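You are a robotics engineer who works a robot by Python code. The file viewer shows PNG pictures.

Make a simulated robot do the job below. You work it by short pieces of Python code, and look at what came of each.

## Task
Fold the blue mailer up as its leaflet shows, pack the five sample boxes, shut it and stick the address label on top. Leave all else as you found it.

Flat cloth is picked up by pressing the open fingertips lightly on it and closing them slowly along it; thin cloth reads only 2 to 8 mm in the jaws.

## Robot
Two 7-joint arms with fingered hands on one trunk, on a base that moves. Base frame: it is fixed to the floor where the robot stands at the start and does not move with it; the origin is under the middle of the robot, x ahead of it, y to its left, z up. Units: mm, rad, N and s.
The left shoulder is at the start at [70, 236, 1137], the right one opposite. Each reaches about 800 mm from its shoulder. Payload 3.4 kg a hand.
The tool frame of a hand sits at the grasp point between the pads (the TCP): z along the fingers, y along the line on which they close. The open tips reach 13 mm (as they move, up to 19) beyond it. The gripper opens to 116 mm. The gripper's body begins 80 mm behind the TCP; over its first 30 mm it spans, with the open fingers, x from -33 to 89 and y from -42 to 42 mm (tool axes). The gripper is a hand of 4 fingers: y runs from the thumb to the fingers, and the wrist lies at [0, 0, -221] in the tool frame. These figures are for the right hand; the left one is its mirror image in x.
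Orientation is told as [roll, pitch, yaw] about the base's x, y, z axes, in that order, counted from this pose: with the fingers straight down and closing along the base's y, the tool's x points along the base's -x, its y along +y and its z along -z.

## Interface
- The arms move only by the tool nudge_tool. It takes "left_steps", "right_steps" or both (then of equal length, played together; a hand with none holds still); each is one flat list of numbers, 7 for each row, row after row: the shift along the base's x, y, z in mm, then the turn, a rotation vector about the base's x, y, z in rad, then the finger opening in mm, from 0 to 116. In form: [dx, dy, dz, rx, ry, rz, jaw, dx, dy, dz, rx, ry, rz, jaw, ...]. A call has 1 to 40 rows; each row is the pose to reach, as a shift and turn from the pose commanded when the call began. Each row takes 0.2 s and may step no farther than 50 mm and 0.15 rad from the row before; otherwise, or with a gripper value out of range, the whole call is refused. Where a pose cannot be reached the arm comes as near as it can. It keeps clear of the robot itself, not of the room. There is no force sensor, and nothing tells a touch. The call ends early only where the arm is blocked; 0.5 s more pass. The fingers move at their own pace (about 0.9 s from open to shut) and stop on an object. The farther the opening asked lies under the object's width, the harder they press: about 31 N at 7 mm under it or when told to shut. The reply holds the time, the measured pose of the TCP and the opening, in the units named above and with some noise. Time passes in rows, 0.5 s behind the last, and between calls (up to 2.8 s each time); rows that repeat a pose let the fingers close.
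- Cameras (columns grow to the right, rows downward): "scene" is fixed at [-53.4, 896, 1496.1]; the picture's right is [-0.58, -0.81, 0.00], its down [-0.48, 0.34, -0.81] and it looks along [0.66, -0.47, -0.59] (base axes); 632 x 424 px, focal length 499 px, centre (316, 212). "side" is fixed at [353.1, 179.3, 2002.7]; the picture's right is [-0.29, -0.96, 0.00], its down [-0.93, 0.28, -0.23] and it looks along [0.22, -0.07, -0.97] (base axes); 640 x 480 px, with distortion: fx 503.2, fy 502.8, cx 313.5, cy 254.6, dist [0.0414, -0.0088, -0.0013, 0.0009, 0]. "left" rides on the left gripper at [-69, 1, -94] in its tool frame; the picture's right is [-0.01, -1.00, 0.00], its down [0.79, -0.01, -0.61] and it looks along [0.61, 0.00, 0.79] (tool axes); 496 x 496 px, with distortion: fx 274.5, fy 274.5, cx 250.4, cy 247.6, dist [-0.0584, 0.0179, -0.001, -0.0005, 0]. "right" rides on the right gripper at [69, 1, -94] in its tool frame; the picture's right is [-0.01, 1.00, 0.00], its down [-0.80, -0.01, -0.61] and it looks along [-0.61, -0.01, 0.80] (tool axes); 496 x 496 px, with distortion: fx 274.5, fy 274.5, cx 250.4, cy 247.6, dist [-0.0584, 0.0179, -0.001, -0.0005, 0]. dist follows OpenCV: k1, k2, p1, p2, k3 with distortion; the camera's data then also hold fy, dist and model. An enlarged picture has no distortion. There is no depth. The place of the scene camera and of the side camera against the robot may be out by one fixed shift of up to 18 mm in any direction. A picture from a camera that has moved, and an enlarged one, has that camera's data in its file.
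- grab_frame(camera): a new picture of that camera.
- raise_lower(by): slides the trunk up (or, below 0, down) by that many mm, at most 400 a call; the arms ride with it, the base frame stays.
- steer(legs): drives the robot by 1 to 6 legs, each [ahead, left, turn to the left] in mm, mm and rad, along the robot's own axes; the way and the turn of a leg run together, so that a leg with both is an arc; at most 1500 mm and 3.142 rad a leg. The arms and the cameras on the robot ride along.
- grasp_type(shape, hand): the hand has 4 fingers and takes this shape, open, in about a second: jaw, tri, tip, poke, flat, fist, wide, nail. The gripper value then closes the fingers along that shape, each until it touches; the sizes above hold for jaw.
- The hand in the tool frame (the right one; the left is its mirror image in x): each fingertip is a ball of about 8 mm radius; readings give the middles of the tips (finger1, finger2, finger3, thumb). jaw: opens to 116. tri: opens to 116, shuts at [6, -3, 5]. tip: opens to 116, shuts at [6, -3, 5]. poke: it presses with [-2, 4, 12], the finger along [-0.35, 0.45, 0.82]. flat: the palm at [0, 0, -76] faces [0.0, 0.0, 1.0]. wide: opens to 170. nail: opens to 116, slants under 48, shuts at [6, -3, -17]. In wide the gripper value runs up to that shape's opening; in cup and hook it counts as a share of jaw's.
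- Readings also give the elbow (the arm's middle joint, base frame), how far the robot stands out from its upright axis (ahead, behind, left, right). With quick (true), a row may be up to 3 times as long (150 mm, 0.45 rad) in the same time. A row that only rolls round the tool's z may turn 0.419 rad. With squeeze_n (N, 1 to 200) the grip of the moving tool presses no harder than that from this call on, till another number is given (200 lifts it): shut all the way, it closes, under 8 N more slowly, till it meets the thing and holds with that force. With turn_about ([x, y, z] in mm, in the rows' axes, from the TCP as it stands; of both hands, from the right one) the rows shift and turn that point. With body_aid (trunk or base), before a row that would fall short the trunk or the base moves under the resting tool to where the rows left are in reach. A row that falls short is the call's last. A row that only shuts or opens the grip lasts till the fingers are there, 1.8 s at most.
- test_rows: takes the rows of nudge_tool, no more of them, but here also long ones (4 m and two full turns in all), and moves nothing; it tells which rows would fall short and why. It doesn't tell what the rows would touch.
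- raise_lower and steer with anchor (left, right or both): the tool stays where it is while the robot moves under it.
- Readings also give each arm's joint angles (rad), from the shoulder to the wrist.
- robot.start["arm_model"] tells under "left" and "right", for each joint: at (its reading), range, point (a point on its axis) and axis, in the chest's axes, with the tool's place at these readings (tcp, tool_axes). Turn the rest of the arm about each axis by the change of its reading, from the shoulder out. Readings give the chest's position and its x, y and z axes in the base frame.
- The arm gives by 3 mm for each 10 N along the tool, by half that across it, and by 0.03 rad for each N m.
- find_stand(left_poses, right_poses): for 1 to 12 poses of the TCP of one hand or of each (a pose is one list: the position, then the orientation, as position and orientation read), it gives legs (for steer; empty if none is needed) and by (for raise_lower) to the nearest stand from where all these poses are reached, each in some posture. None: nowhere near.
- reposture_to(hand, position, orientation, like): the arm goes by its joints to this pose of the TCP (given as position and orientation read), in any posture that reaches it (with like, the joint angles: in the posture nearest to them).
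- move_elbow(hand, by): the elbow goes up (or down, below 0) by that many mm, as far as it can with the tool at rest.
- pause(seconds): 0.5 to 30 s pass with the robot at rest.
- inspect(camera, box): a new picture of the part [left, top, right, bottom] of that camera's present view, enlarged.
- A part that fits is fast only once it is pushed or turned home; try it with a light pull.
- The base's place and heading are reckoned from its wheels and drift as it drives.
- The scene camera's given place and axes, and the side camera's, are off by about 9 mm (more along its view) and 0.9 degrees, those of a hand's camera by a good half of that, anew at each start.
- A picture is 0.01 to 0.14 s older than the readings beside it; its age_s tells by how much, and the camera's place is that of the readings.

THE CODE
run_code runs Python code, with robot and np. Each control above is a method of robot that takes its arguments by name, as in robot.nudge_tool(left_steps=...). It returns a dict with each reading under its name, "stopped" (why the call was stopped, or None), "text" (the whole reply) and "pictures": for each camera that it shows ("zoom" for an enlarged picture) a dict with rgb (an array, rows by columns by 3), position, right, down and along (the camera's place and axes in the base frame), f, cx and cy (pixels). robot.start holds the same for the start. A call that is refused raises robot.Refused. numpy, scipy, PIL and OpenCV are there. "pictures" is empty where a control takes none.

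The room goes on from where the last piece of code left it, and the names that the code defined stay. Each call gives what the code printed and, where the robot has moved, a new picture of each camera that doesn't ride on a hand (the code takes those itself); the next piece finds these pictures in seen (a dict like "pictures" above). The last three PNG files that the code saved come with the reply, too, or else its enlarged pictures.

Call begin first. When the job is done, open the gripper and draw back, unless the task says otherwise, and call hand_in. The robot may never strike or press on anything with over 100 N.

Request:
begin()

```text
The code runs in /workdir/runs/start0.
time: 0.0
left_position: [365.1, 398.4, 1030.9]
left_orientation: [0.0, -0.001, -0.001]
left_width: 115.9
left_shape: jaw
left_fingertips: [[-18.5, 66.5, 5.0], [19.8, 66.4, 5.4], [18.9, -65.9, 4.3], [-19.1, -66.3, 4.8]]
left_joint angles: [0.503, 1.463, -0.07, 2.03, 1.681, -2.004, 2.084]
left_elbow: [109.2, 505.7, 1120.7]
right_position: [399.8, -371.1, 1045.3]
right_orientation: [0.0, 0.0, -0.002]
right_width: 115.7
right_shape: jaw
right_fingertips: [[18.6, 66.1, 4.7], [-19.0, 65.8, 4.9], [-18.9, -66.6, 4.3], [19.2, -66.8, 4.9]]
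right_joint angles: [-0.496, 1.806, 0.794, 1.927, 1.868, -1.759, -1.04]
right_elbow: [129.2, -496.9, 1199.9]
trunk travel left (down, up): [-644.0, 296.0]
robot x, y, heading: [3.8, 3.8, 0.001]
stands out: [461.0, 263.0, 574.0, 566.0]
chest position: [2.2, 0.5, 1137.2]
chest axes: [[1.0, 0.0, -0.0018], [0.0, 1.0, -0.0001], [0.0018, 0.0001, 1.0]]
at 0 s; pictures: scene, side
```

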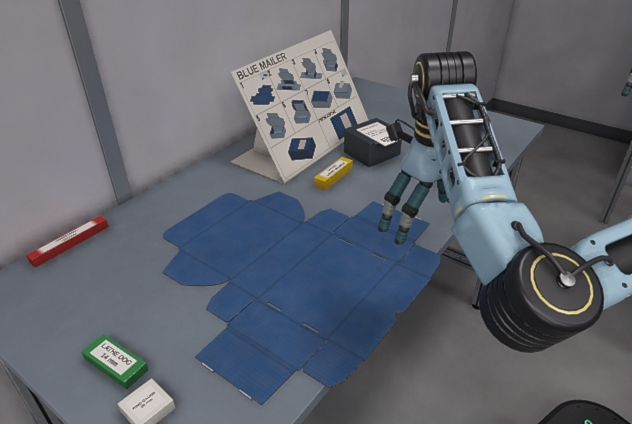

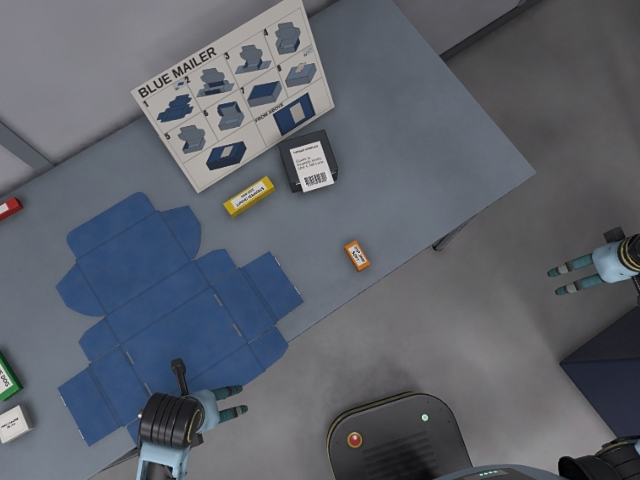

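```python
import numpy as np, cv2, json
from PIL import Image
print(robot.start.keys())
print(json.dumps(robot.start['arm_model'],default=str))
for k,v in robot.start['pictures'].items():
    print(k,{a:b for a,b in v.items() if a!='rgb'})
def save(p,name):
    Image.fromarray(np.asarray(p['rgb'] if isinstance(p,dict) else p).astype(np.uint8)).save(name)
r=robot.inspect(camera='side',box=[125,0,345,200]); save(r['pictures']['zoom'],'a.png'); print(r['text'])
r=robot.inspect(camera='scene',box=[225,25,385,185]); save(r['pictures']['zoom'],'b.png')
print({a:b for a,b in r['pictures']['zoom'].items() if a!='rgb'}, r['pictures']['zoom']['rgb'].shape)
```

```text
dict_keys(['stopped', 'text', 'time', 'left_position', 'left_orientation', 'left_width', 'left_shape', 'left_fingertips', 'left_joint angles', 'left_elbow', 'right_position', 'right_orientation', 'right_width', 'right_shape', 'right_fingertips', 'right_joint angles', 'right_elbow', 'trunk travel left (down, up)', 'robot x, y, heading', 'stands out', 'chest position', 'chest axes', 'pictures', 'arm_model'])
{"left": {"at": [0.50283, 1.46189, -0.06912, 2.02999, 1.68128, -2.00294, 2.0848], "range": [[-1.15192, 2.96706], [-0.40143, 2.56563], [-2.56563, 2.56563], [0.03491, 2.51327], [-2.86234, 2.86234], [-2.00713, 2.00713], [-3.00197, 3.00197]], "point": [[68.0, 169.1, 0.2], [68.0, 236.0, 0.2], [72.3, 317.6, -7.6], [108.4, 507.7, -13.7], [197.9, 489.7, 30.1], [360.8, 397.3, 116.9], [360.9, 397.4, 61.9]], "axis": [[0.0, -1.0, -0.0001], [0.8754, 0.0, 0.4835], [-0.0526, -0.9941, 0.0951], [0.419, -0.1084, -0.9015], [-0.7892, 0.4474, -0.4206], [-0.4924, -0.8704, -0.0019], [-0.0027, -0.0007, 1.0]], "slides": [false, false, false, false, false, false, false], "tcp": [361.4, 397.5, -104.5], "tool_axes": [[-1.0, 0.0009, -0.0027],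 [0.0009, 1.0, 0.0007], [0.0027, 0.0007, -1.0]]}, "right": {"at": [-0.4962, 1.80554, 0.79465, 1.92754, 1.86837, -1.75894, -1.04091], "range": [[-1.15192, 2.96706], [-0.40143, 2.56563], [-2.56563, 2.56563], [0.03491, 2.51327], [-2.86234, 2.86234], [-2.00713, 2.00713], [-3.00197, 3.00197]], "point": [[68.0, -169.3, 0.2], [68.0, -236.2, 0.2], [77.1, -316.0, 17.0], [125.3, -497.4, 64.2], [220.1, -473.8, 90.8], [395.1, -371.6, 129.9], [395.2, -371.6, 74.9]], "axis": [[0.0, -1.0, -0.0001], [-0.8802, 0.0, 0.4746], [0.1104, -0.9726, 0.2047], [-0.3048, 0.1629, 0.9384], [0.8478, 0.4953, 0.1894], [0.5042, -0.8636, 0.0012], [0.0027, 0.0001, -1.0]], "slides": [false, false, false, false, false, false, false], "tcp": [395.7, -371.6, -91.5], "tool_axes": [[-1.0, 0.0014, -0.0027], [0.0014, 1.0, 0.0001], [0.0027, 0.0001, -1.0]]}}
scene {'position': array([ -53.4,  896. , 1496.1]), 'right': array([-0.5824, -0.8129,  0.    ]), 'down': array([-0.4803,  0.3441, -0.8068]), 'along': array([ 0.6558, -0.4699, -0.5909]), 'f': 498.8, 'cx': 316.0, 'cy': 212.0, 'age_s': 0.09}
right {'position': array([ 330.3, -369.3, 1140. ]), 'right': array([0.0108, 0.9999, 0.0014]), 'down': array([ 0.7957, -0.0094,  0.6057]), 'along': array([ 0.6056, -0.0054, -0.7957]), 'f': 274.5, 'cx': 250.4, 'cy': 247.6, 'fy': 274.5, 'dist': array([-0.0584,  0.0179, -0.001 , -0.0005,  0.    ]), 'model': 'radial', 'age_s': 0.082}
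left {'position': array([ 434.4,  397.9, 1125.5]), 'right': array([ 0.0085, -1.    , -0.0018]), 'down': array([-0.7946, -0.0078,  0.6071]), 'along': array([-0.6071, -0.0037, -0.7946]), 'f': 274.5, 'cx': 250.4, 'cy': 247.6, 'fy': 274.5, 'dist': array([-0.0584,  0.0179, -0.001 , -0.0005,  0.    ]), 'model': 'radial', 'age_s': 0.105}
side {'position': array([ 353.1,  179.3, 2002.7]), 'right': array([-0.2915, -0.9566,  0.    ]), 'down': array([-0.93  ,  0.2834, -0.2341]), 'along': array([ 0.2239, -0.0682, -0.9722]), 'f': 503.2, 'cx': 313.5, 'cy': 254.6, 'fy': 502.8, 'dist': array([ 0.0414, -0.0088, -0.0013,  0.0009,  0.    ]), 'model': 'radial', 'age_s': 0.096}
2.43 times; it has an f, cx and cy of its own
{'position': array([ -53.4,  896. , 1496.1]), 'right': array([-0.5824, -0.8129,  0.    ]), 'down': array([-0.4803,  0.3441, -0.8068]), 'along': array([ 0.6558, -0.4699, -0.5909]), 'f': 1321.8, 'cx': 345.1, 'cy': 495.6, 'age_s': 0.09} (424, 632, 3)
at 0 s; pictures: a.png, b.png
```

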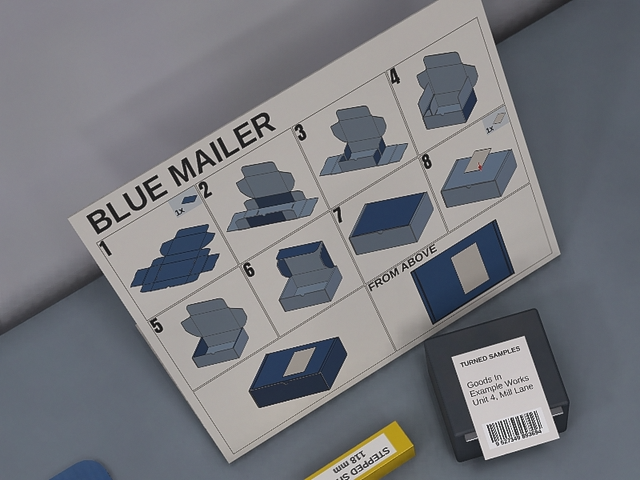

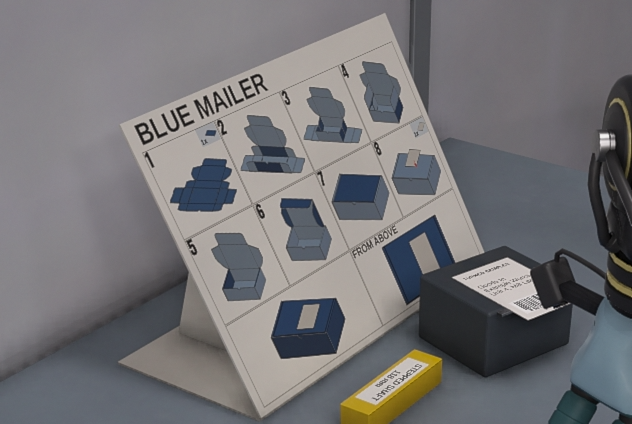

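```python
def zoom(cam,box,name=None):
    r=robot.inspect(camera=cam,box=[int(b) for b in box]); p=r['pictures']['zoom']
    if name: save(p,name)
    return p
zoom('side',[140,55,245,135],'a.png')
zoom('side',[225,10,330,90],'b.png')
zoom('side',[160,85,265,165],'c.png')
```

```text
at 0 s; pictures: a.png, b.png, c.png
```

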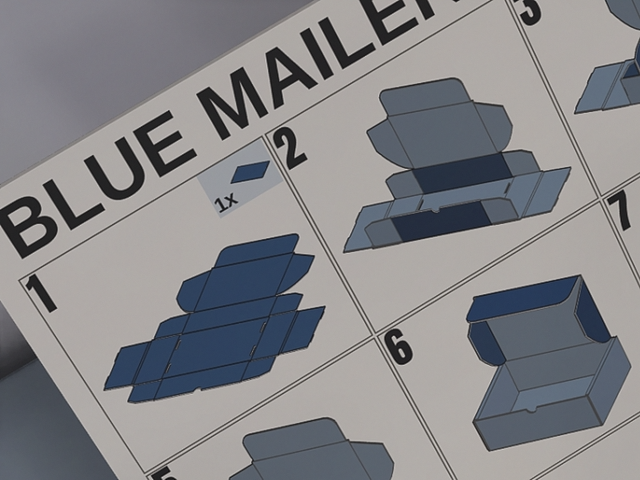

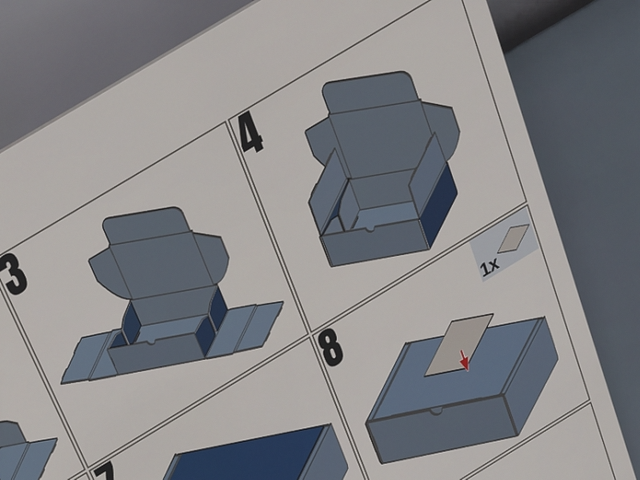

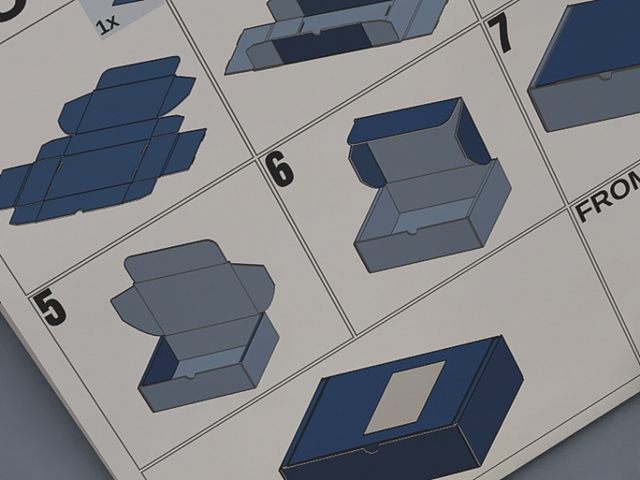

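```python
zoom('side',[235,70,340,150],'a.png')
zoom('side',[30,180,330,460],'b.png')
zoom('scene',[150,180,460,420],'c.png')
```

```text
at 0 s; pictures: a.png, b.png, c.png
```

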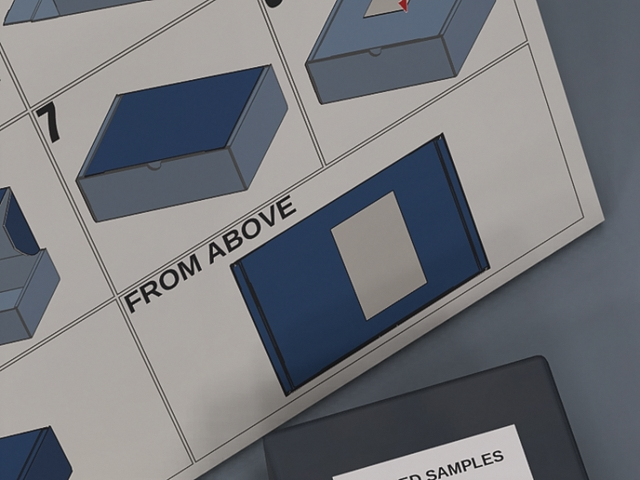

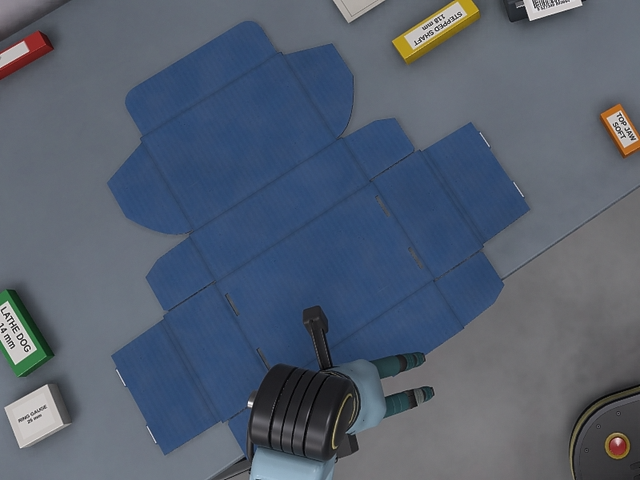

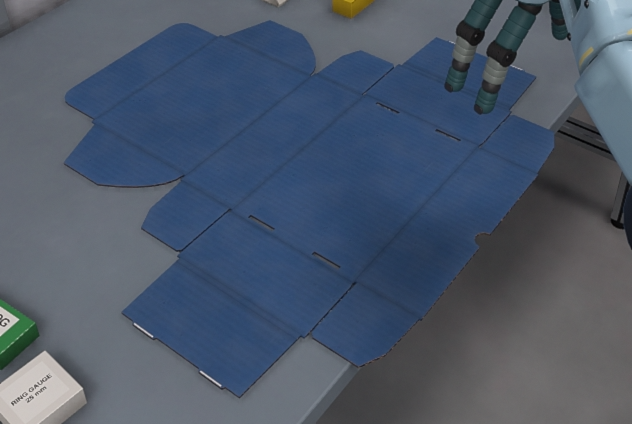

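```python
from scipy.spatial.transform import Rotation as Rot
np.set_printoptions(precision=3,suppress=True,linewidth=160)
def Kof(p):
    return np.array([[p['f'],0,p['cx']],[0,p.get('fy',p['f']),p['cy']],[0,0,1.]])
def Dof(p):
    return np.array(p['dist'],float) if 'dist' in p and p['dist'] is not None else np.zeros(5)
def Rof(p):
    return np.array([p['right'],p['down'],p['along']],float)
def ray(p,u,v):
    n=cv2.undistortPoints(np.array([[[u,v]]],float),Kof(p),Dof(p))[0,0]
    d=Rof(p).T@np.array([n[0],n[1],1.]); return np.array(p['position'],float),d/np.linalg.norm(d)
def onz(p,u,v,z):
    o,d=ray(p,u,v); return o+d*(z-o[2])/d[2]
def proj(p,X):
    X=np.atleast_2d(np.array(X,float)); c=(X-np.array(p['position']))@Rof(p).T
    uv,_=cv2.projectPoints(c,np.zeros(3),np.zeros(3),Kof(p),Dof(p)); return uv[:,0]
def tri(*obs):
    A=np.zeros((3,3));b=np.zeros(3);rs=[]
    for p,u,v in obs:
        o,d=ray(p,u,v);M=np.eye(3)-np.outer(d,d);A+=M;b+=M@o;rs.append((o,M))
    X=np.linalg.solve(A,b); return X,max(np.linalg.norm(M@(X-o)) for o,M in rs)
ps=zoom('side',[30,180,330,460]); pc=zoom('scene',[150,180,460,420])
for a,b in [((111,356),(122,312)),((163,455),(241,397)),((472,122),(436,38)),((530,208),(536,76)),((107,184),(64,163)),((332,44),(271,21)),((146,277),(141,228))]:
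    print(tri((ps,*a),(pc,*b)))
pl=robot.grab_frame(camera='left')['pictures']['left']; save(pl,'a.png')
pr=robot.grab_frame(camera='right')['pictures']['right']; save(pr,'b.png')
```

```text
(array([500.644, 748.764, 799.305]), np.float64(1.5184251889642202))
(array([355.621, 703.73 , 802.273]), np.float64(0.4045754656162005))
(array([675.007, 197.585, 794.452]), np.float64(4.363786715686156))
(array([530.297, 153.019, 798.92 ]), np.float64(3.661530879531533))
(array([735.685, 714.059, 795.55 ]), np.float64(1.5715431376093867))
(array([847.211, 361.311, 793.53 ]), np.float64(2.1077507968016))
(array([591.523, 685.695, 795.872]), np.float64(1.8090198323453042))
at 0 s; pictures: a.png, b.png
```

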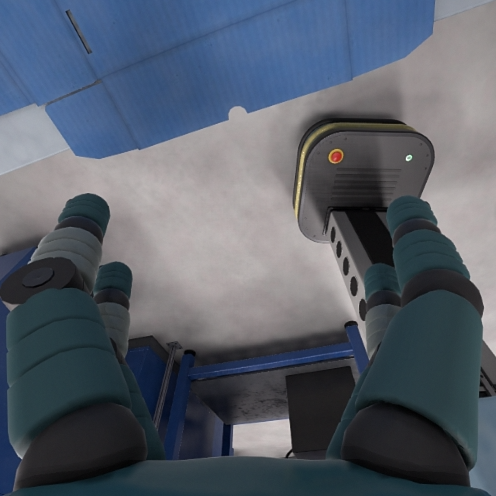

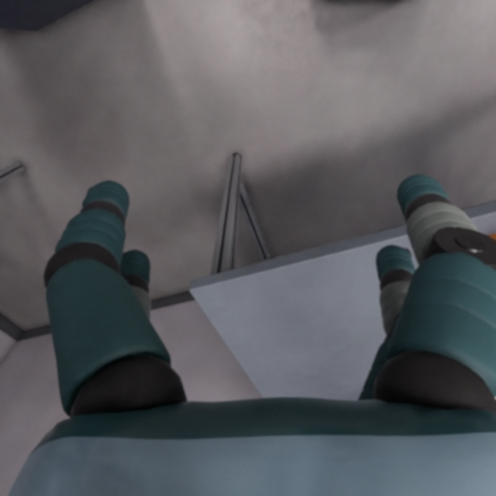

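```python
import time
def ortho(p,O,yaw,z,xr,yr,s=1.0,grid=50):
    # picture: up = +X, left = +Y in frame (O,yaw)
    xs=np.arange(xr[1],xr[0],-1/s); ys=np.arange(yr[1],yr[0],-1/s)
    Y,X=np.meshgrid(ys,xs); c,sn=np.cos(yaw),np.sin(yaw)
    P=np.stack([O[0]+c*X-sn*Y,O[1]+sn*X+c*Y,np.full_like(X,z)],-1).reshape(-1,3)
    C=(P-np.array(p['position']))@Rof(p).T
    x=C[:,0]/C[:,2];y=C[:,1]/C[:,2];k1,k2,p1,p2,k3=Dof(p);r2=x*x+y*y
    f=1+k1*r2+k2*r2*r2
    xd=x*f+2*p1*x*y+p2*(r2+2*x*x);yd=y*f+p1*(r2+2*y*y)+2*p2*x*y
    K=Kof(p);u=(K[0,0]*xd+K[0,2]);v=K[1,1]*yd+K[1,2]
    u[(C[:,2]<=0)|(r2>2.5)]=-10
    im=cv2.remap(np.asarray(p['rgb']).astype(np.uint8),u.reshape(X.shape).astype(np.float32),v.reshape(X.shape).astype(np.float32),cv2.INTER_CUBIC)
    if grid: im=addgrid(im,xr,yr,s,grid)
    return im
def addgrid(im,xr,yr,s,grid):
    im=np.ascontiguousarray(im)
    for gx in range(int(np.ceil(xr[0]/grid))*grid,int(xr[1]),grid):
        r=int(round((xr[1]-gx)*s)); cv2.putText(im,str(gx),(2,r-2),0,0.35,(255,255,0),1)
        for gy in range(int(np.ceil(yr[0]/grid))*grid,int(yr[1]),grid):
            c=int(round((yr[1]-gy)*s)); cv2.drawMarker(im,(c,r),(255,255,0),cv2.MARKER_CROSS,5,1)
    for gy in range(int(np.ceil(yr[0]/grid))*grid,int(yr[1]),grid):
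        c=int(round((yr[1]-gy)*s)); cv2.putText(im,str(gy),(c-12,10),0,0.35,(255,255,0),1)
    return im
pS=robot.grab_frame(camera='side')['pictures']['side']; pC=robot.grab_frame(camera='scene')['pictures']['scene']
O=np.array([515,450.]);yaw=np.radians(17.56)
save(ortho(pS,O,yaw,797,(-300,700),(-1000,600),0.7,100),'a.png')
save(ortho(pC,O,yaw,797,(-300,700),(-1000,600),0.7,100),'b.png')
save(ortho(ps,O,yaw,797,(-180,380),(-320,320),1.6,50),'c.png')
```

```text
at 0 s; pictures: a.png, b.png, c.png
```

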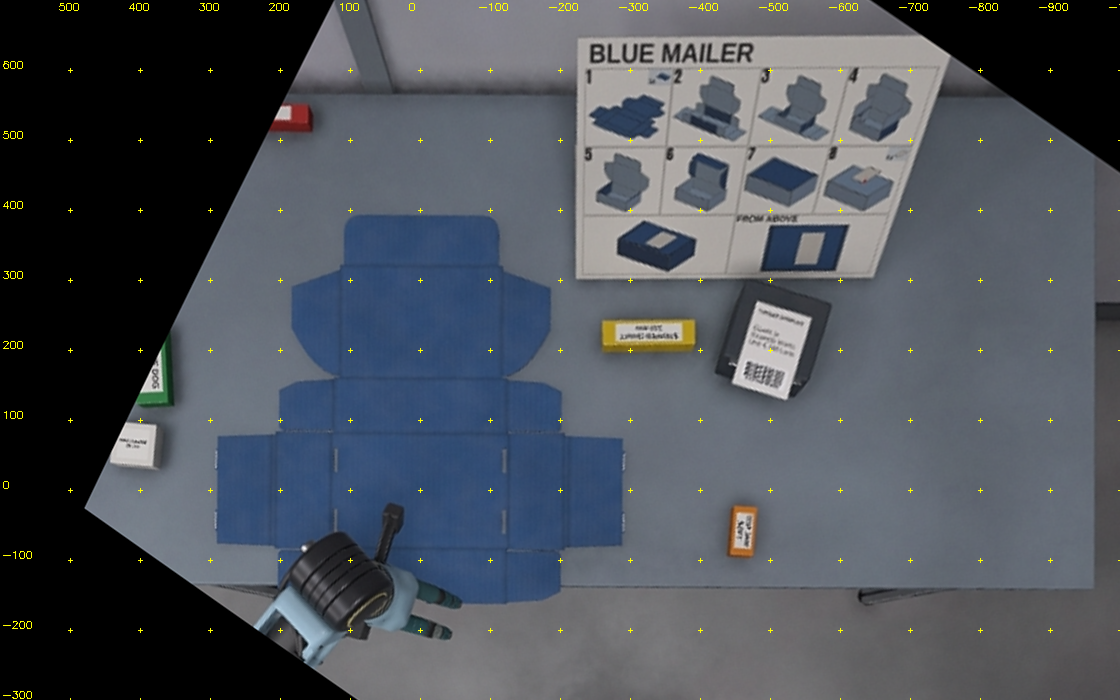

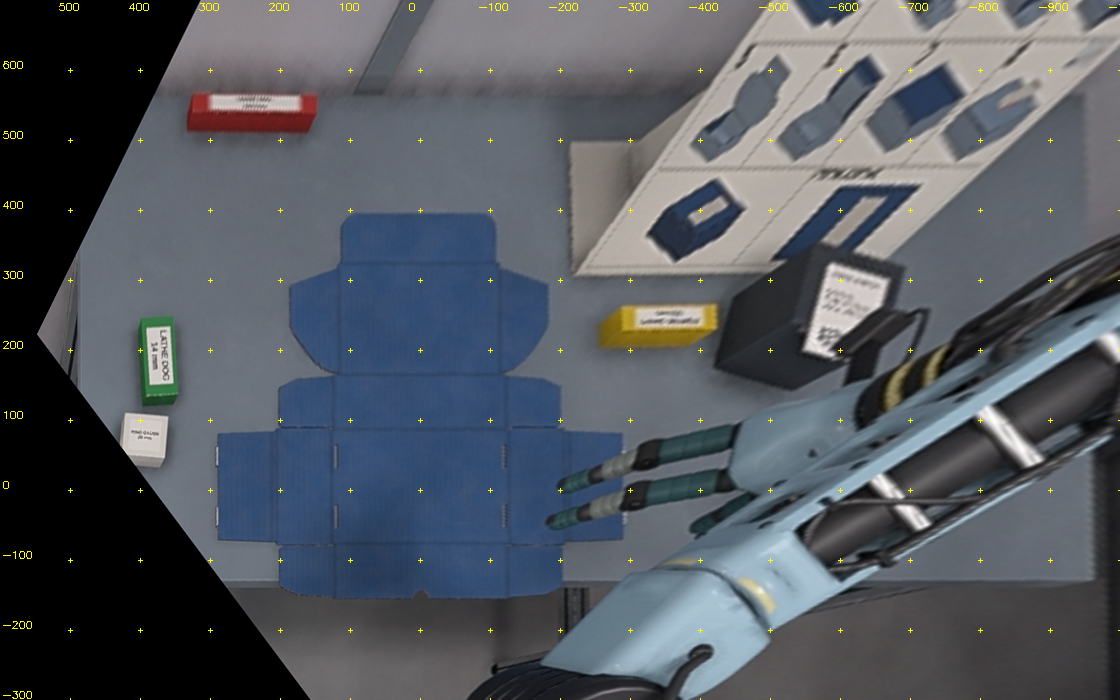

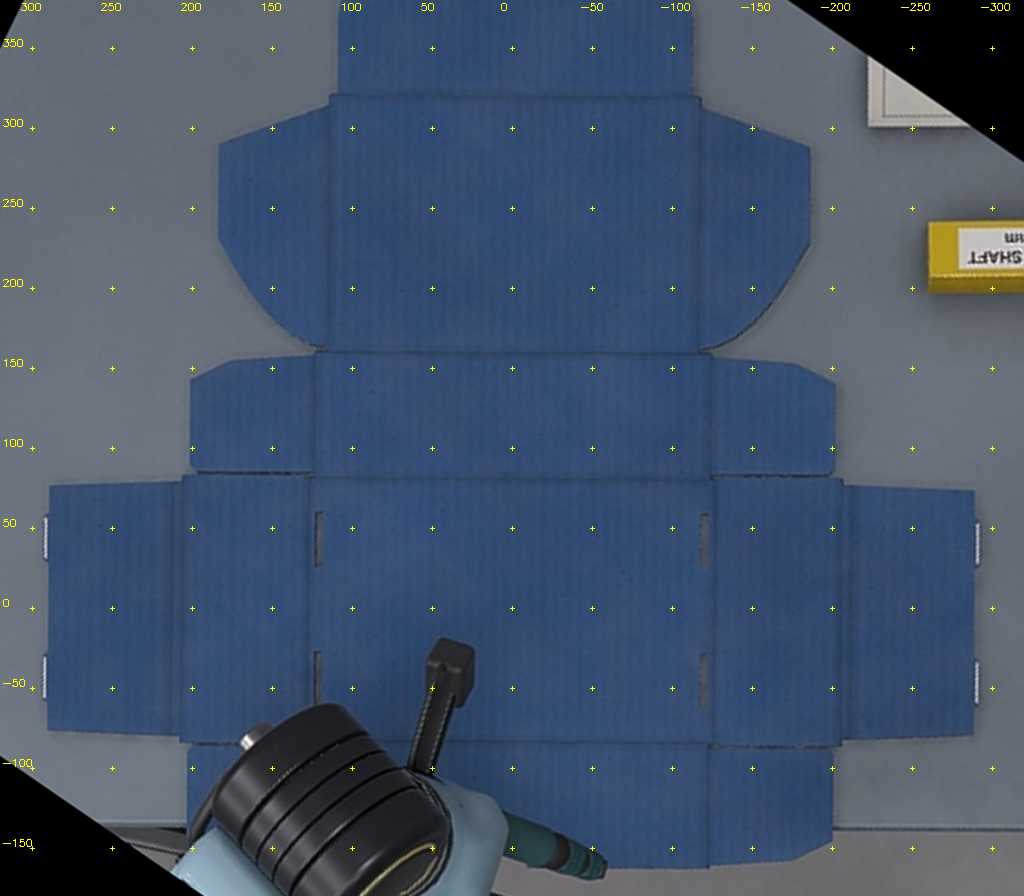

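```python
def Rz(a): return Rot.from_euler('z',a).as_matrix()
def toT(X): X=np.array(X,float); return (X-np.array([O[0],O[1],0]))@Rz(yaw)
for uv in [(190,355),(352,325),(150,340),(173,345),(20,250)]:
    X=onz(pl,*uv,0); print(uv,X,toT(X))
print('chassis')
for z in (200,250,300,350):
    print(z,onz(pS,355,439,z),onz(pl,336,156,z))
print(tri((pS,355,439),(pl,336,156)))
X=tri((pS,355,439),(pl,336,156))[0]
for uv in [(326,440),(345,410),(385,398),(420,392),(455,420),(468,460)]: print(onz(pS,*uv,X[2]))
zoom('scene',[380,200,632,424],'a.png'); zoom('scene',[0,300,200,424],'b.png')
save(cv2.resize(np.asarray(pl['rgb']),None,fx=2,fy=2),'c.png')
```

```text
(190, 355) [-1443.405   836.531     0.   ] [-1750.528   959.379     0.   ]
(352, 325) [-1070.218  -291.975     0.   ] [-1735.206  -229.133     0.   ]
(150, 340) [-1257.597  1097.276     0.   ] [-1494.71   1151.914     0.   ]
(173, 345) [-1314.693   942.658     0.   ] [-1595.795  1021.727     0.   ]
(20, 250) [-455.441 1633.106    0.   ] [-568.271 1420.762    0.   ]
chassis
200 [115.179 105.831 200.   ] [123.035 104.891 200.   ]
250 [121.778 107.869 250.   ] [139.857 120.721 250.   ]
300 [128.377 109.907 300.   ] [156.678 136.55  300.   ]
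350 [134.976 111.944 350.   ] [173.5  152.38 350.  ]
(array([116.511, 103.363, 189.035]), np.float64(3.4243505393341946))
[139.179 200.446 189.035]
[212.666 109.03  189.035]
[210.36  -35.416 189.035]
[ 194.398 -157.752  189.035]
[  73.842 -240.116  189.035]
[ -57.099 -235.69   189.035]
at 0 s; pictures: a.png, b.png, c.png
```

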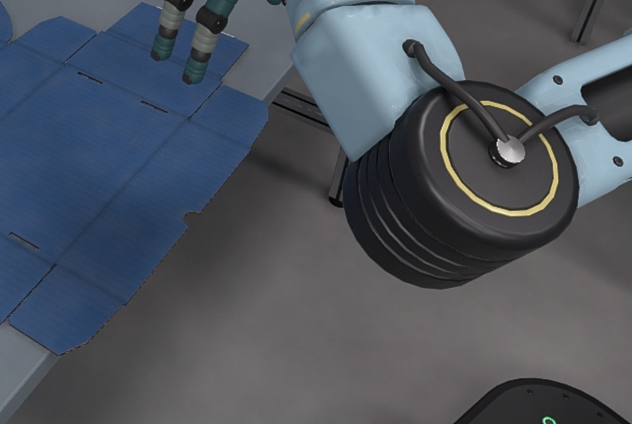

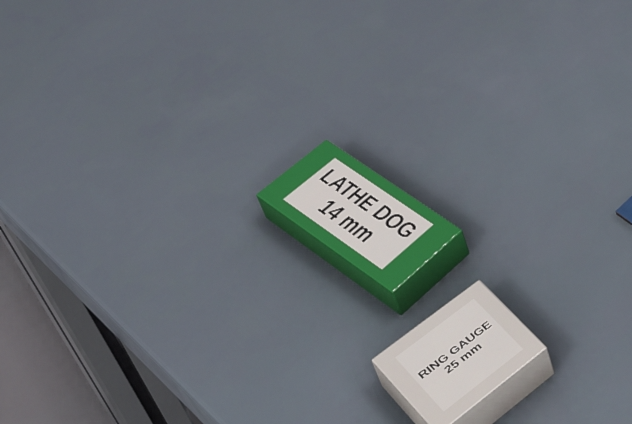

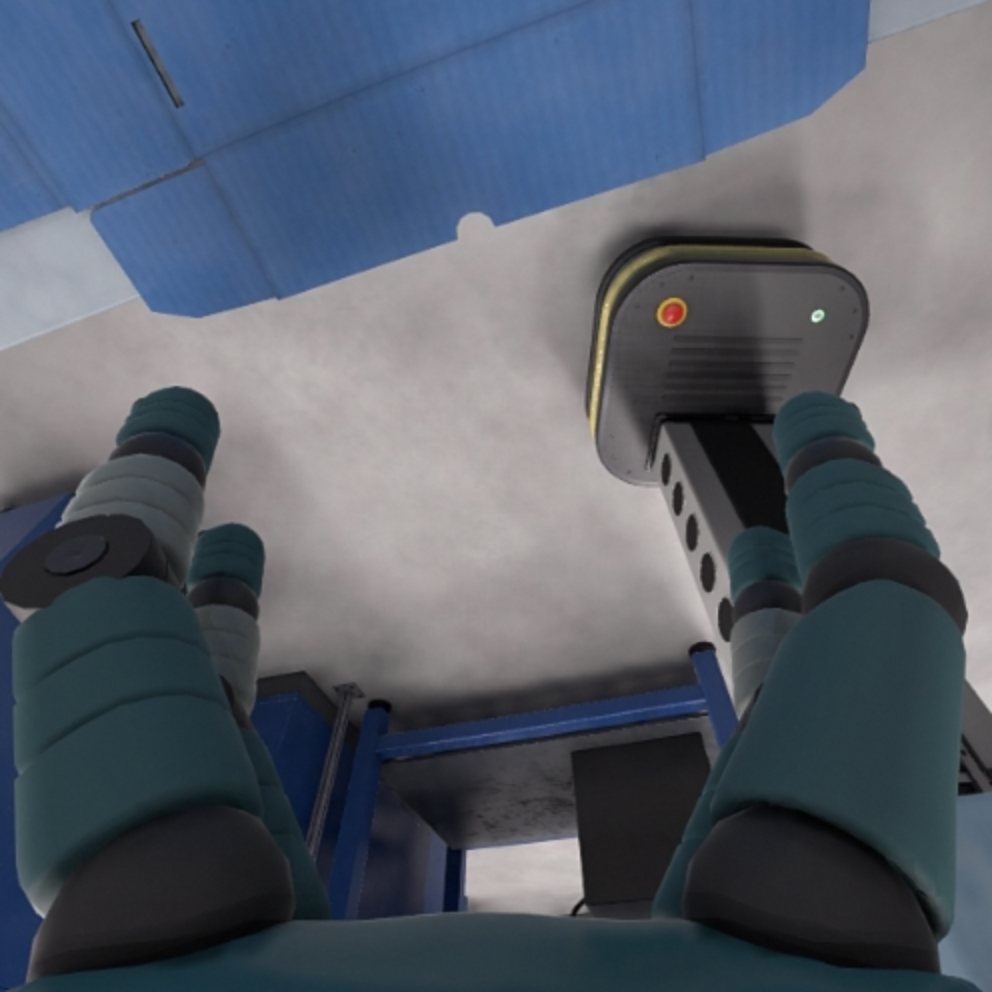

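```python
ST={'r':robot.start}
def upd(r):
    if r.get('left_position') is not None: ST['r']=r
    return r
tgt=np.array([O[0],O[1],0])+Rz(yaw)@np.array([-440,0,0]); print(tgt)
r=upd(robot.steer(legs=[[0,0,float(yaw)]])); print(r['stopped'],r['robot x, y, heading'])
x,y,h=r['robot x, y, heading']; d=Rz(h).T@(tgt-np.array([x,y,0])); print(d)
r=upd(robot.steer(legs=[[float(d[0]),float(d[1]),0]])); print(r['text'])
```

```text
[ 95.503 317.25    0.   ]
None [1.4, 1.7, 0.296]
[182.056 274.377   0.   ]
time: 3.9
left_position: [328.8, 805.8, 1030.1]
left_orientation: [0.0, 0.005, 0.299]
left_width: 115.9
left_shape: jaw
left_fingertips: [[-18.5, 66.5, 5.0], [19.8, 66.4, 5.4], [18.9, -65.9, 4.3], [-19.1, -66.3, 4.8]]
left_joint angles: [0.508, 1.457, -0.073, 2.03, 1.679, -2.005, 2.086]
left_elbow: [53.7, 834.8, 1121.5]
right_position: [589.6, 81.7, 1044.7]
right_orientation: [-0.004, 0.003, 0.297]
right_width: 115.7
right_shape: jaw
right_fingertips: [[18.6, 66.1, 4.7], [-19.0, 65.8, 4.9], [-18.9, -66.6, 4.3], [19.2, -66.8, 4.9]]
right_joint angles: [-0.497, 1.808, 0.794, 1.927, 1.869, -1.759, -1.04]
right_elbow: [369.6, -118.9, 1201.2]
trunk travel left (down, up): [-644.0, 296.0]
robot x, y, heading: [96.9, 316.4, 0.302]
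stands out: [461.0, 263.0, 575.0, 565.0]
chest position: [99.8, 319.1, 1137.3]
chest axes: [[0.9551, 0.2962, -0.0021], [-0.2962, 0.9551, -0.0008], [0.0018, 0.0014, 1.0]]
at 4 s; pictures: scene, side
```

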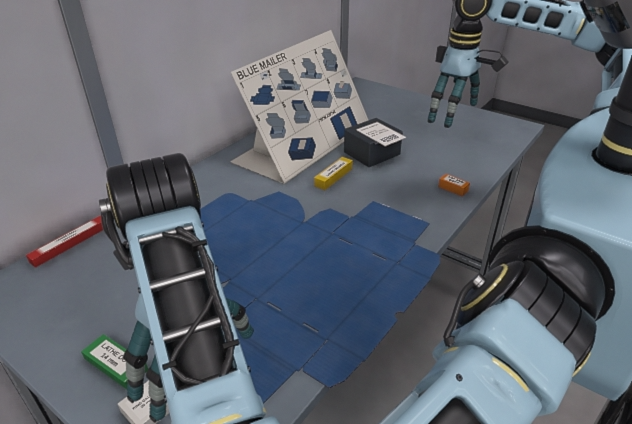

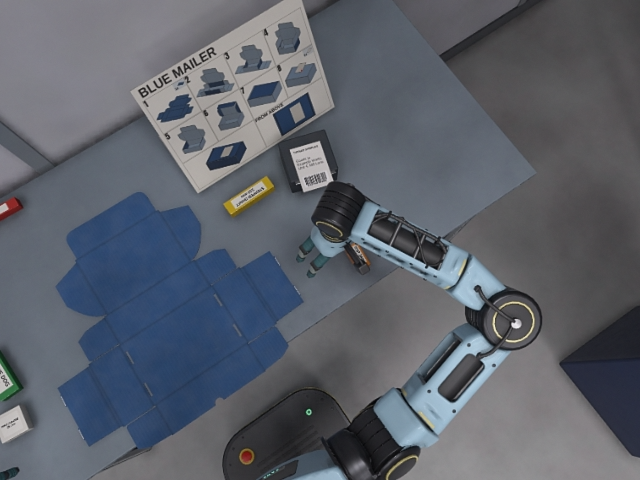

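```python
from scipy.spatial.transform import Slerp
from scipy.optimize import least_squares
R0=np.diag([-1.,1,-1]); RT=Rz(yaw); ZT=796.0
def OT(): return np.array([O[0],O[1],ZT])
def toT(X): return (np.array(X,float)-OT())@RT
def toB(X): return np.array(X,float)@RT.T+OT()
def Rx(a): return Rot.from_euler('x',a).as_matrix()
def Ry(a): return Rot.from_euler('y',a).as_matrix()
rad=np.radians; deg=np.degrees
def meas(h,r=None):
    r=r or ST['r']; Rb=Rot.from_euler('xyz',r[h+'_orientation']).as_matrix()@R0
    return toT(r[h+'_position']),RT.T@Rb
def rpy(R): return Rot.from_matrix(RT@R@R0.T).as_euler('xyz')
def tips(h,r=None):
    r=r or ST['r']; p,R=meas(h,r); return p+np.array(r[h+'_fingertips'])@R.T
def unit(v): v=np.array(v,float); return v/np.linalg.norm(v)
def ori(z,y):
    z=unit(z); y=np.array(y,float); y=unit(y-z*(y@z)); return np.column_stack([np.cross(y,z),y,z])
cmd={}
def sync(h):
    p,R=meas(h); j=cmd[h][2] if h in cmd else 116; cmd[h]=[p,R,j]
sync('left');sync('right')
def ang(Ra,Rb): return np.linalg.norm(Rot.from_matrix(Rb@Ra.T).as_rotvec())
def expand(paths,v,w):
    # paths: {hand:[(p,R,jaw),...]} equal lengths; None keeps the value before
    hs=list(paths); n=len(paths[hs[0]]); cur={h:list(cmd[h]) for h in hs}; out={h:[] for h in hs}
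    for i in range(n):
        nx={}; k=1
        for h in hs:
            wp=list(paths[h][i])+[None]*3
            nx[h]=[cur[h][0] if wp[0] is None else np.array(wp[0],float),cur[h][1] if wp[1] is None else wp[1],cur[h][2] if wp[2] is None else wp[2]]
            k=max(k,int(np.ceil(np.linalg.norm(nx[h][0]-cur[h][0])/v-1e-6)),int(np.ceil(ang(cur[h][1],nx[h][1])/w-1e-6)))
        for h in hs:
            rv=Rot.from_matrix(nx[h][1]@cur[h][1].T).as_rotvec()
            for s in range(1,k+1):
                t=s/k; out[h].append([cur[h][0]+(nx[h][0]-cur[h][0])*t,Rot.from_rotvec(rv*t).as_matrix()@cur[h][1],cur[h][2]+(nx[h][2]-cur[h][2])*t])
            cur[h]=nx[h]
    return out
def rows(h,seq):
    o=[]
    for p,R,j in seq:
        o+=list(RT@(p-cmd[h][0]))+list(RT@Rot.from_matrix(R@cmd[h][1].T).as_rotvec())+[float(np.clip(j,0,170))]
    return [float(x) for x in o]
def show(hs=('left','right')):
    r=ST['r']
    for h in hs:
        p,R=meas(h); print(h,'p',p.round(1),'err',(p-cmd[h][0]).round(1),'rot',deg(Rot.from_matrix(R@cmd[h][1].T).as_rotvec()).round(1),'w',r[h+'_width'],'q',np.round(r[h+'_joint angles'],2),'elb',toT(r[h+'_elbow']).round(0))
class Stop(Exception): pass
def move(L=None,R=None,v=40,w=0.13,quiet=False,strict=True,**kw):
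    paths={h:p for h,p in (('left',L),('right',R)) if p is not None}
    ex=expand(paths,v,w); n=len(next(iter(ex.values()))); i=0
    while i<n:
        m=min(40,n-i)
        for h in ex:
            for k in range(m):
                if ang(cmd[h][1],ex[h][i+k][1])>2.8: m=k;break
        a={h+'_steps':rows(h,ex[h][i:i+m]) for h in ex}
        r=upd(robot.nudge_tool(**a,**kw))
        for h in ex: cmd[h]=list(ex[h][i+m-1])
        if r['stopped']:
            print('STOPPED:',r['stopped']); print(r['text'][:600]); show(tuple(ex))
            for h in ex: sync(h)
            if strict: raise Stop(r['stopped'])
            return r
        i+=m
    if not quiet: show(tuple(ex))
    return r
def test(L=None,R=None):
    paths={h:p for h,p in (('left',L),('right',R)) if p is not None}
    ex=expand(paths,1e4,1.5)
    r=robot.test_rows(**{h+'_steps':rows(h,ex[h]) for h in ex}); print(r['text']); return r
AM=robot.start['arm_model']
def chest():
    r=ST['r']; return toT(r['chest position']),RT.T@np.array(r['chest axes']).T
def fk(h,q,ch=None):
    m=AM[h]; Rm=np.eye(3); t=np.zeros(3); pts=[]
    for i in range(7):
        P=np.array(m['point'][i]); pts.append(Rm@P+t)
        Ri=Rot.from_rotvec(unit(m['axis'][i])*(q[i]-m['at'][i])).as_matrix()
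        t=t+Rm@(P-Ri@P); Rm=Rm@Ri
    p=Rm@np.array(m['tcp'])+t; R=Rm@np.array(m['tool_axes']).T
    c,C=ch or chest()
    return c+C@p,C@R,c+np.array(pts)@C.T
def ik(h,p,R,q0=None,ch=None,wq=0.5,marg=0.03):
    q0=np.array(ST['r'][h+'_joint angles'] if q0 is None else q0); rg=np.array(AM[h]['range']); ch=ch or chest()
    lo=rg[:,0]+marg;hi=rg[:,1]-marg
    def f(q):
        a,B,_=fk(h,q,ch); return np.r_[a-p,300*Rot.from_matrix(B@R.T).as_rotvec(),wq*(q-q0)]
    s=least_squares(f,np.clip(q0,lo+1e-3,hi-1e-3),bounds=(lo,hi),max_nfev=60)
    return s.x,np.linalg.norm(s.fun[:6])
for h in ('left','right'):
    a,B,pts=fk(h,ST['r'][h+'_joint angles']); print(a,meas(h)[0],ang(B,meas(h)[1]));print(pts)
print(chest())
```

```text
[-71.488 395.171 235.453] [-70.177 395.398 234.1  ] 0.006281203264020767
[[-366.374  169.169  341.222]
 [-365.988  236.066  341.168]
 [-361.001  317.586  332.968]
 [-323.291  507.335  325.914]
 [-233.913  488.787  369.732]
 [ -71.735  395.428  456.854]
 [ -71.722  395.415  401.853]]
[ -41.992 -373.335  249.144] [ -39.994 -373.645  248.7  ] 0.0032767768439198406
[[-368.323 -169.217  341.493]
 [-368.708 -236.114  341.546]
 [-359.925 -315.903  358.556]
 [-312.414 -497.381  406.136]
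 [-217.402 -474.203  432.341]
 [ -41.738 -372.811  470.545]
 [ -41.85  -372.941  415.545]]
(array([-435.345,    0.467,  341.3  ]), array([[ 1.   ,  0.006,  0.002],
       [-0.006,  1.   ,  0.001],
       [-0.002, -0.001,  1.   ]]))
at 4 s; pictures: none, as the robot has not moved
```

```python
def trunk(by,anchor=None):
    r=upd(robot.raise_lower(by=by,anchor=anchor) if anchor else robot.raise_lower(by=by))
    if r['stopped']: print(r['stopped'])
    for h in ('left','right'):
        if anchor not in (h,'both'): sync(h)
    return r
def grab(c):
    r=robot.grab_frame(camera=c); p=dict(r['pictures'][c]); p['cam']=c; return p
trunk(80)
D=R0.copy()  # straight down in table frame
move(R=[((-20,-100,200),D,116)])
p=grab('right'); save(cv2.resize(np.asarray(p['rgb']),None,fx=1.6,fy=1.6),'a.png')
CAL=[p]
```

```text
right p [ -21.9 -101.8  199.7] err [-1.9 -1.8 -0.3] rot [ 0.2 -0.1  0. ] w 115.7 q [-1.13  2.56  1.1   1.97  1.83 -1.24 -0.33] elb [-146. -368.  514.]
at 8 s; pictures: scene, side, a.png
```

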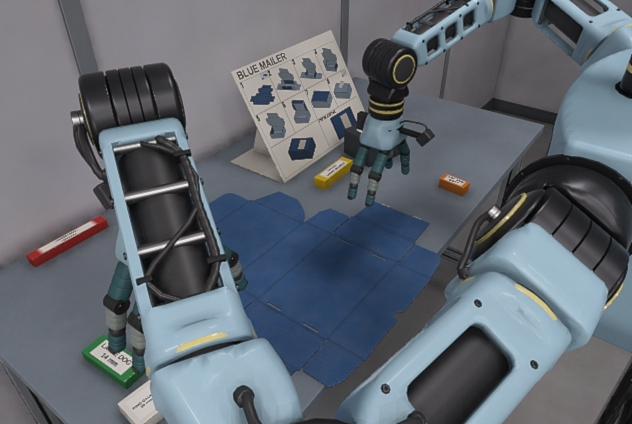

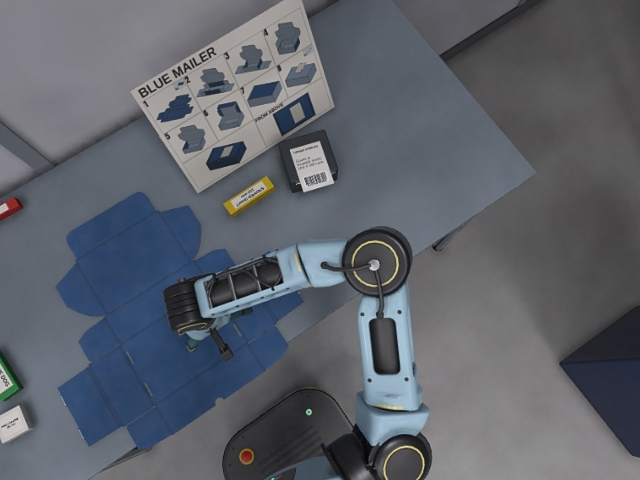

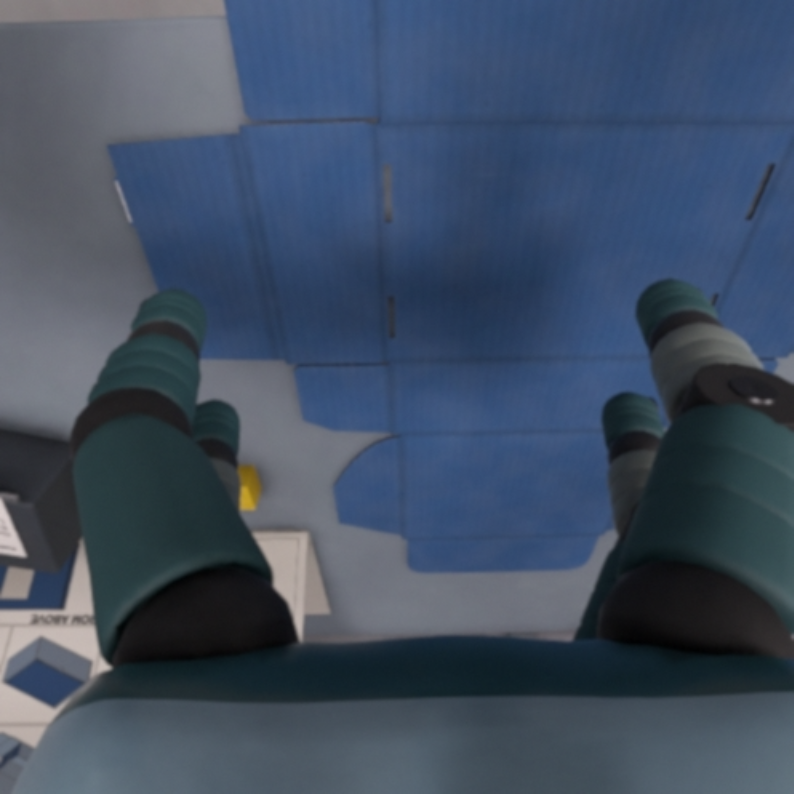

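```python
rng=np.random.default_rng(0)
def margin(h,q):
    rg=np.array(AM[h]['range']); return np.minimum(q-rg[:,0],rg[:,1]-q).min()
def sols(h,p,R,n=25,ch=None):
    rg=np.array(AM[h]['range']); out=[]
    for i in range(n):
        q0=rg[:,0]+(rg[:,1]-rg[:,0])*rng.uniform(0.15,0.85,7)
        q,e=ik(h,np.array(p,float),R,q0,ch=ch,wq=0.1)
        if e<1.5: out.append((margin(h,q),q,fk(h,q,ch)[2][3]))
    out.sort(key=lambda t:-t[0]); return out
for h,p,R in [('right',(-20,-150,150),D),('left',(-20,150,150),D),('left',(-20,150,150),Rz(np.pi)@D)]:
    print(h)
    for m,q,e in sols(h,p,R,30)[:12]: print(round(m,2),q.round(2),e.round(0))
```

```text
right
0.52 [ 1.79  0.77 -1.98  2.    1.62 -1.28 -0.39] [-157. -408.  458.]
0.27 [ 1.99  0.69 -2.2   2.   -1.41  1.13  2.74] [-155. -393.  498.]
0.26 [ 1.06  0.77 -1.16  2.    1.26 -1.75 -0.45] [-176. -408.  327.]
0.25 [ 1.82  0.76 -2.01  2.   -1.51  1.26  2.75] [-156. -407.  463.]
0.11 [ 0.86  0.68 -0.93  2.   -2.02  1.9   2.63] [-186. -392.  287.]
0.1 [ 0.85  0.67 -0.92  2.    1.11 -1.91 -0.52] [-186. -390.  284.]
0.09 [ 0.83  0.66 -0.9   2.    1.1  -1.92 -0.53] [-187. -388.  280.]
0.07 [ 0.81  0.65 -0.87  2.    1.08 -1.94 -0.54] [-189. -385.  275.]
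0.07 [ 0.81  0.65 -0.87  2.    1.08 -1.94 -0.54] [-189. -385.  275.]
0.06 [-1.07  2.51  0.84  2.   -1.34  1.05  2.72] [-155. -381.  517.]
0.05 [-1.06  2.51  0.84  2.   -1.33  1.04  2.72] [-155. -381.  518.]
0.04 [-1.04  2.53  0.81  2.   -1.31  1.02  2.71] [-155. -377.  524.]
left
0.5 [ 1.5   0.84 -1.65  2.01 -1.67  1.47 -0.39] [-160.  419.  403.]
0.5 [ 1.54  0.83 -1.7   2.01 -1.65  1.45 -0.38] [-159.  419.  411.]
0.5 [ 1.65  0.82 -1.82  2.01 -1.6   1.38 -0.38] [-157.  416.  430.]
0.5 [ 1.75  0.8  -1.93  2.01 -1.55  1.31 -0.38] [-155.  412.  448.]
0.46 [ 1.37  0.84 -1.51  2.01 -1.73  1.55 -0.39] [-163.  419.  383.]
0.29 [ 1.13  0.8  -1.24  2.01  1.3  -1.7   2.71] [-170.  413.  340.]
0.27 [ 1.22  0.82 -1.34  2.01  1.34 -1.64  2.73] [-167.  416.  356.]
0.25 [ 1.05  0.78 -1.15  2.01  1.26 -1.75  2.7 ] [-173.  409.  325.]
0.25 [ 1.43  0.84 -1.57  2.01  1.44 -1.52  2.75] [-161.  419.  392.]
0.25 [ 1.44  0.84 -1.58  2.01  1.44 -1.51  2.75] [-161.  419.  393.]
0.24 [ 1.03  0.77 -1.13  2.01  1.24 -1.77  2.69] [-174.  408.  321.]
0.24 [ 1.02  0.77 -1.12  2.01  1.24 -1.77  2.69] [-175.  408.  320.]
left
0.5 [ 1.49  0.84 -1.63  2.01  1.46 -1.48 -0.39] [-160.  419.  401.]
0.46 [ 1.38  0.84 -1.52  2.01  1.42 -1.55 -0.39] [-163.  419.  384.]
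0.31 [ 1.14  0.81 -1.25  2.01  1.3  -1.69 -0.43] [-170.  414.  342.]
0.29 [ 1.13  0.8  -1.24  2.01 -1.85  1.7   2.71] [-171.  413.  339.]
0.28 [ 1.1   0.79 -1.2   2.01  1.28 -1.72 -0.43] [-172.  412.  334.]
0.27 [ 1.08  0.79 -1.18  2.01  1.27 -1.73 -0.44] [-172.  411.  331.]
0.27 [ 1.23  0.82 -1.36  2.01 -1.79  1.63  2.73] [-167.  417.  358.]
0.27 [ 1.25  0.83 -1.37  2.01 -1.79  1.63  2.73] [-167.  417.  361.]
0.25 [ 1.46  0.84 -1.61  2.01 -1.69  1.5   2.75] [-161.  419.  397.]
0.24 [ 1.03  0.78 -1.13  2.01 -1.9   1.77  2.69] [-174.  408.  322.]
0.19 [ 0.96  0.75 -1.05  2.01  1.2  -1.81 -0.47] [-177.  403.  308.]
0.17 [ 0.93  0.73 -1.01  2.01  1.18 -1.84 -0.48] [-179.  400.  302.]
at 8 s; pictures: none, as the robot has not moved
```

```python
def settle(hs=('left','right')):
    upd(robot.pause(seconds=0.5))
    for h in hs: sync(h)
def repost(h,p,R,like):
    r=upd(robot.reposture_to(hand=h,position=[float(x) for x in toB(p)],orientation=[float(x) for x in rpy(R)],like=[float(x) for x in like]))
    if r['stopped']: print(r['stopped'])
    settle((h,)); show((h,))
DL=Rz(np.pi)@D
move(R=[((-40,-330,280),D,116)])
q,e=ik('right',np.array([-40,-330,280.]),D,[1.7,0.7,-1.9,2,1.6,-1.4,-0.6]); print(q,e)
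try: repost('right',(-40,-330,280),D,q)
except robot.Refused as ex: print('refused',ex)
q,e=ik('left',np.array([-40,330,280.]),DL,[1.7,0.7,-1.9,2,1.6,-1.4,-0.6]); print(q,e)
try: repost('left',(-40,330,280),DL,q)
except robot.Refused as ex: print('refused',ex)
```

```text
right p [ -41.6 -333.6  282.1] err [-1.6 -3.6  2.1] rot [ 0.2 -0.1 -0.1] w 115.7 q [-0.65  1.83  0.83  2.05  1.83 -1.61 -0.92] elb [-304. -496.  482.]
[ 1.947  1.357 -1.724  2.048  1.741 -1.724 -0.878] 0.000995571407664684
right p [ -40.  -330.   280.9] err [0. 0. 0.] rot [0. 0. 0.] w 115.7 q [ 1.43  1.37 -1.23  2.08  1.64 -1.75 -0.87] elb [-292. -499.  444.]
[ 1.907  1.393 -1.755  2.072  1.693 -1.671 -0.885] 0.0010476130479426357
left p [-40.  331.  279.4] err [0. 0. 0.] rot [0. 0. 0.] w 115.9 q [ 0.78  1.27 -0.52  2.08  1.52 -1.92 -0.87] elb [-282.  492.  396.]
at 19 s; pictures: scene, side
```

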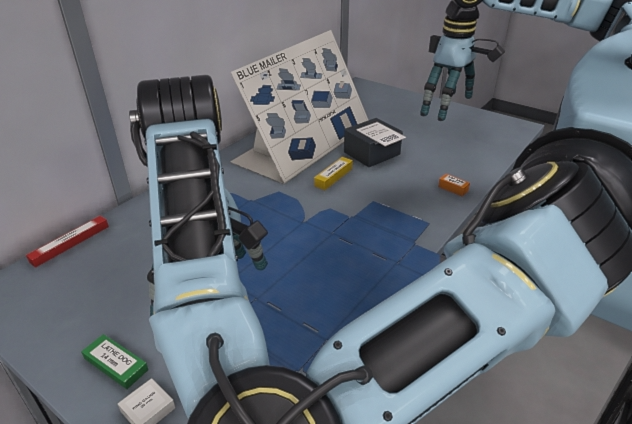

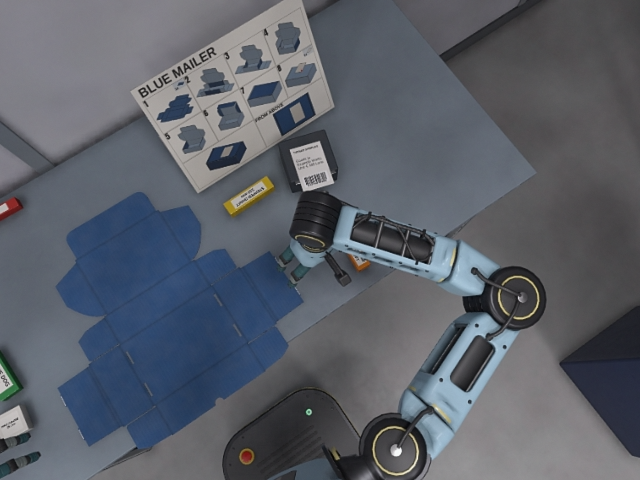

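```python
def Rr(yw=0,fwd=0,side=0):
    # right hand: yaw about z (deg), fingers tilted ahead (fwd) and to the left (side)
    return Rz(rad(yw))@Ry(rad(-fwd))@Rx(rad(side))@D
MIR=np.diag([1.,-1,1])
def mirR(R): return MIR@R@np.diag([-1.,1,1])
def mirp(p): return np.array(p,float)*[1,-1,1]
def Rl(yw=0,fwd=0,side=0): return mirR(Rr(yw,fwd,side))
print(np.allclose(Rl(),DL))
poses=[((20,-140,180),(0,0,0)),((40,-30,140),(20,0,0)),((60,-60,220),(70,-10,0)),((-20,-20,110),(40,10,0)),((60,-200,130),(-25,0,0)),((80,-170,170),(90,15,0))]
CAL=[]
for p,a in poses:
    move(R=[(p,Rr(*a),116)],quiet=True); upd(robot.pause(seconds=0.5)); CAL.append(grab('right'))
show(('right',))
move(R=[((-40,-330,250),Rr(),116)],quiet=True)
for p,a in poses:
    move(L=[(mirp(p),Rl(*a),116)],quiet=True); upd(robot.pause(seconds=0.5)); CAL.append(grab('left'))
show(('left',))
move(L=[((-40,380,250),Rl(),116)])
def mont(ps,n=3,s=1):
    ims=[np.asarray(p['rgb'] if isinstance(p,dict) else p).astype(np.uint8) for p in ps]
    H=max(i.shape[0] for i in ims);W=max(i.shape[1] for i in ims)
    M=np.zeros((H*((len(ims)+n-1)//n),W*n,3),np.uint8)
    for k,i in enumerate(ims): M[(k//n)*H:(k//n)*H+i.shape[0],(k%n)*W:(k%n)*W+i.shape[1]]=i
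    return cv2.resize(M,None,fx=s,fy=s,interpolation=cv2.INTER_CUBIC) if s!=1 else M
save(mont(CAL[:6]),'a.png'); save(mont(CAL[6:]),'b.png')
```

```text
True
right p [  82.5 -171.3  169.5] err [ 2.5 -1.3 -0.5] rot [0.2 0.  0.2] w 115.7 q [ 1.26  0.79 -1.34  1.56  1.55 -1.4  -2.42] elb [-165. -414.  389.]
left p [ 79.4 168.3 170.6] err [-0.6 -1.7  0.6] rot [ 0.3  0.1 -0. ] w 115.9 q [ 1.19  0.79 -1.25  1.58  1.5  -1.44 -2.41] elb [-164.  409.  381.]
left p [-42.  377.6 250.4] err [-2.  -2.4  0.4] rot [ 0.1 -0.1 -0.2] w 115.9 q [ 1.17  1.5  -1.09  2.04  1.58 -1.65 -1.04] elb [-318.  509.  445.]
at 59 s; pictures: scene, side, a.png, b.png
```

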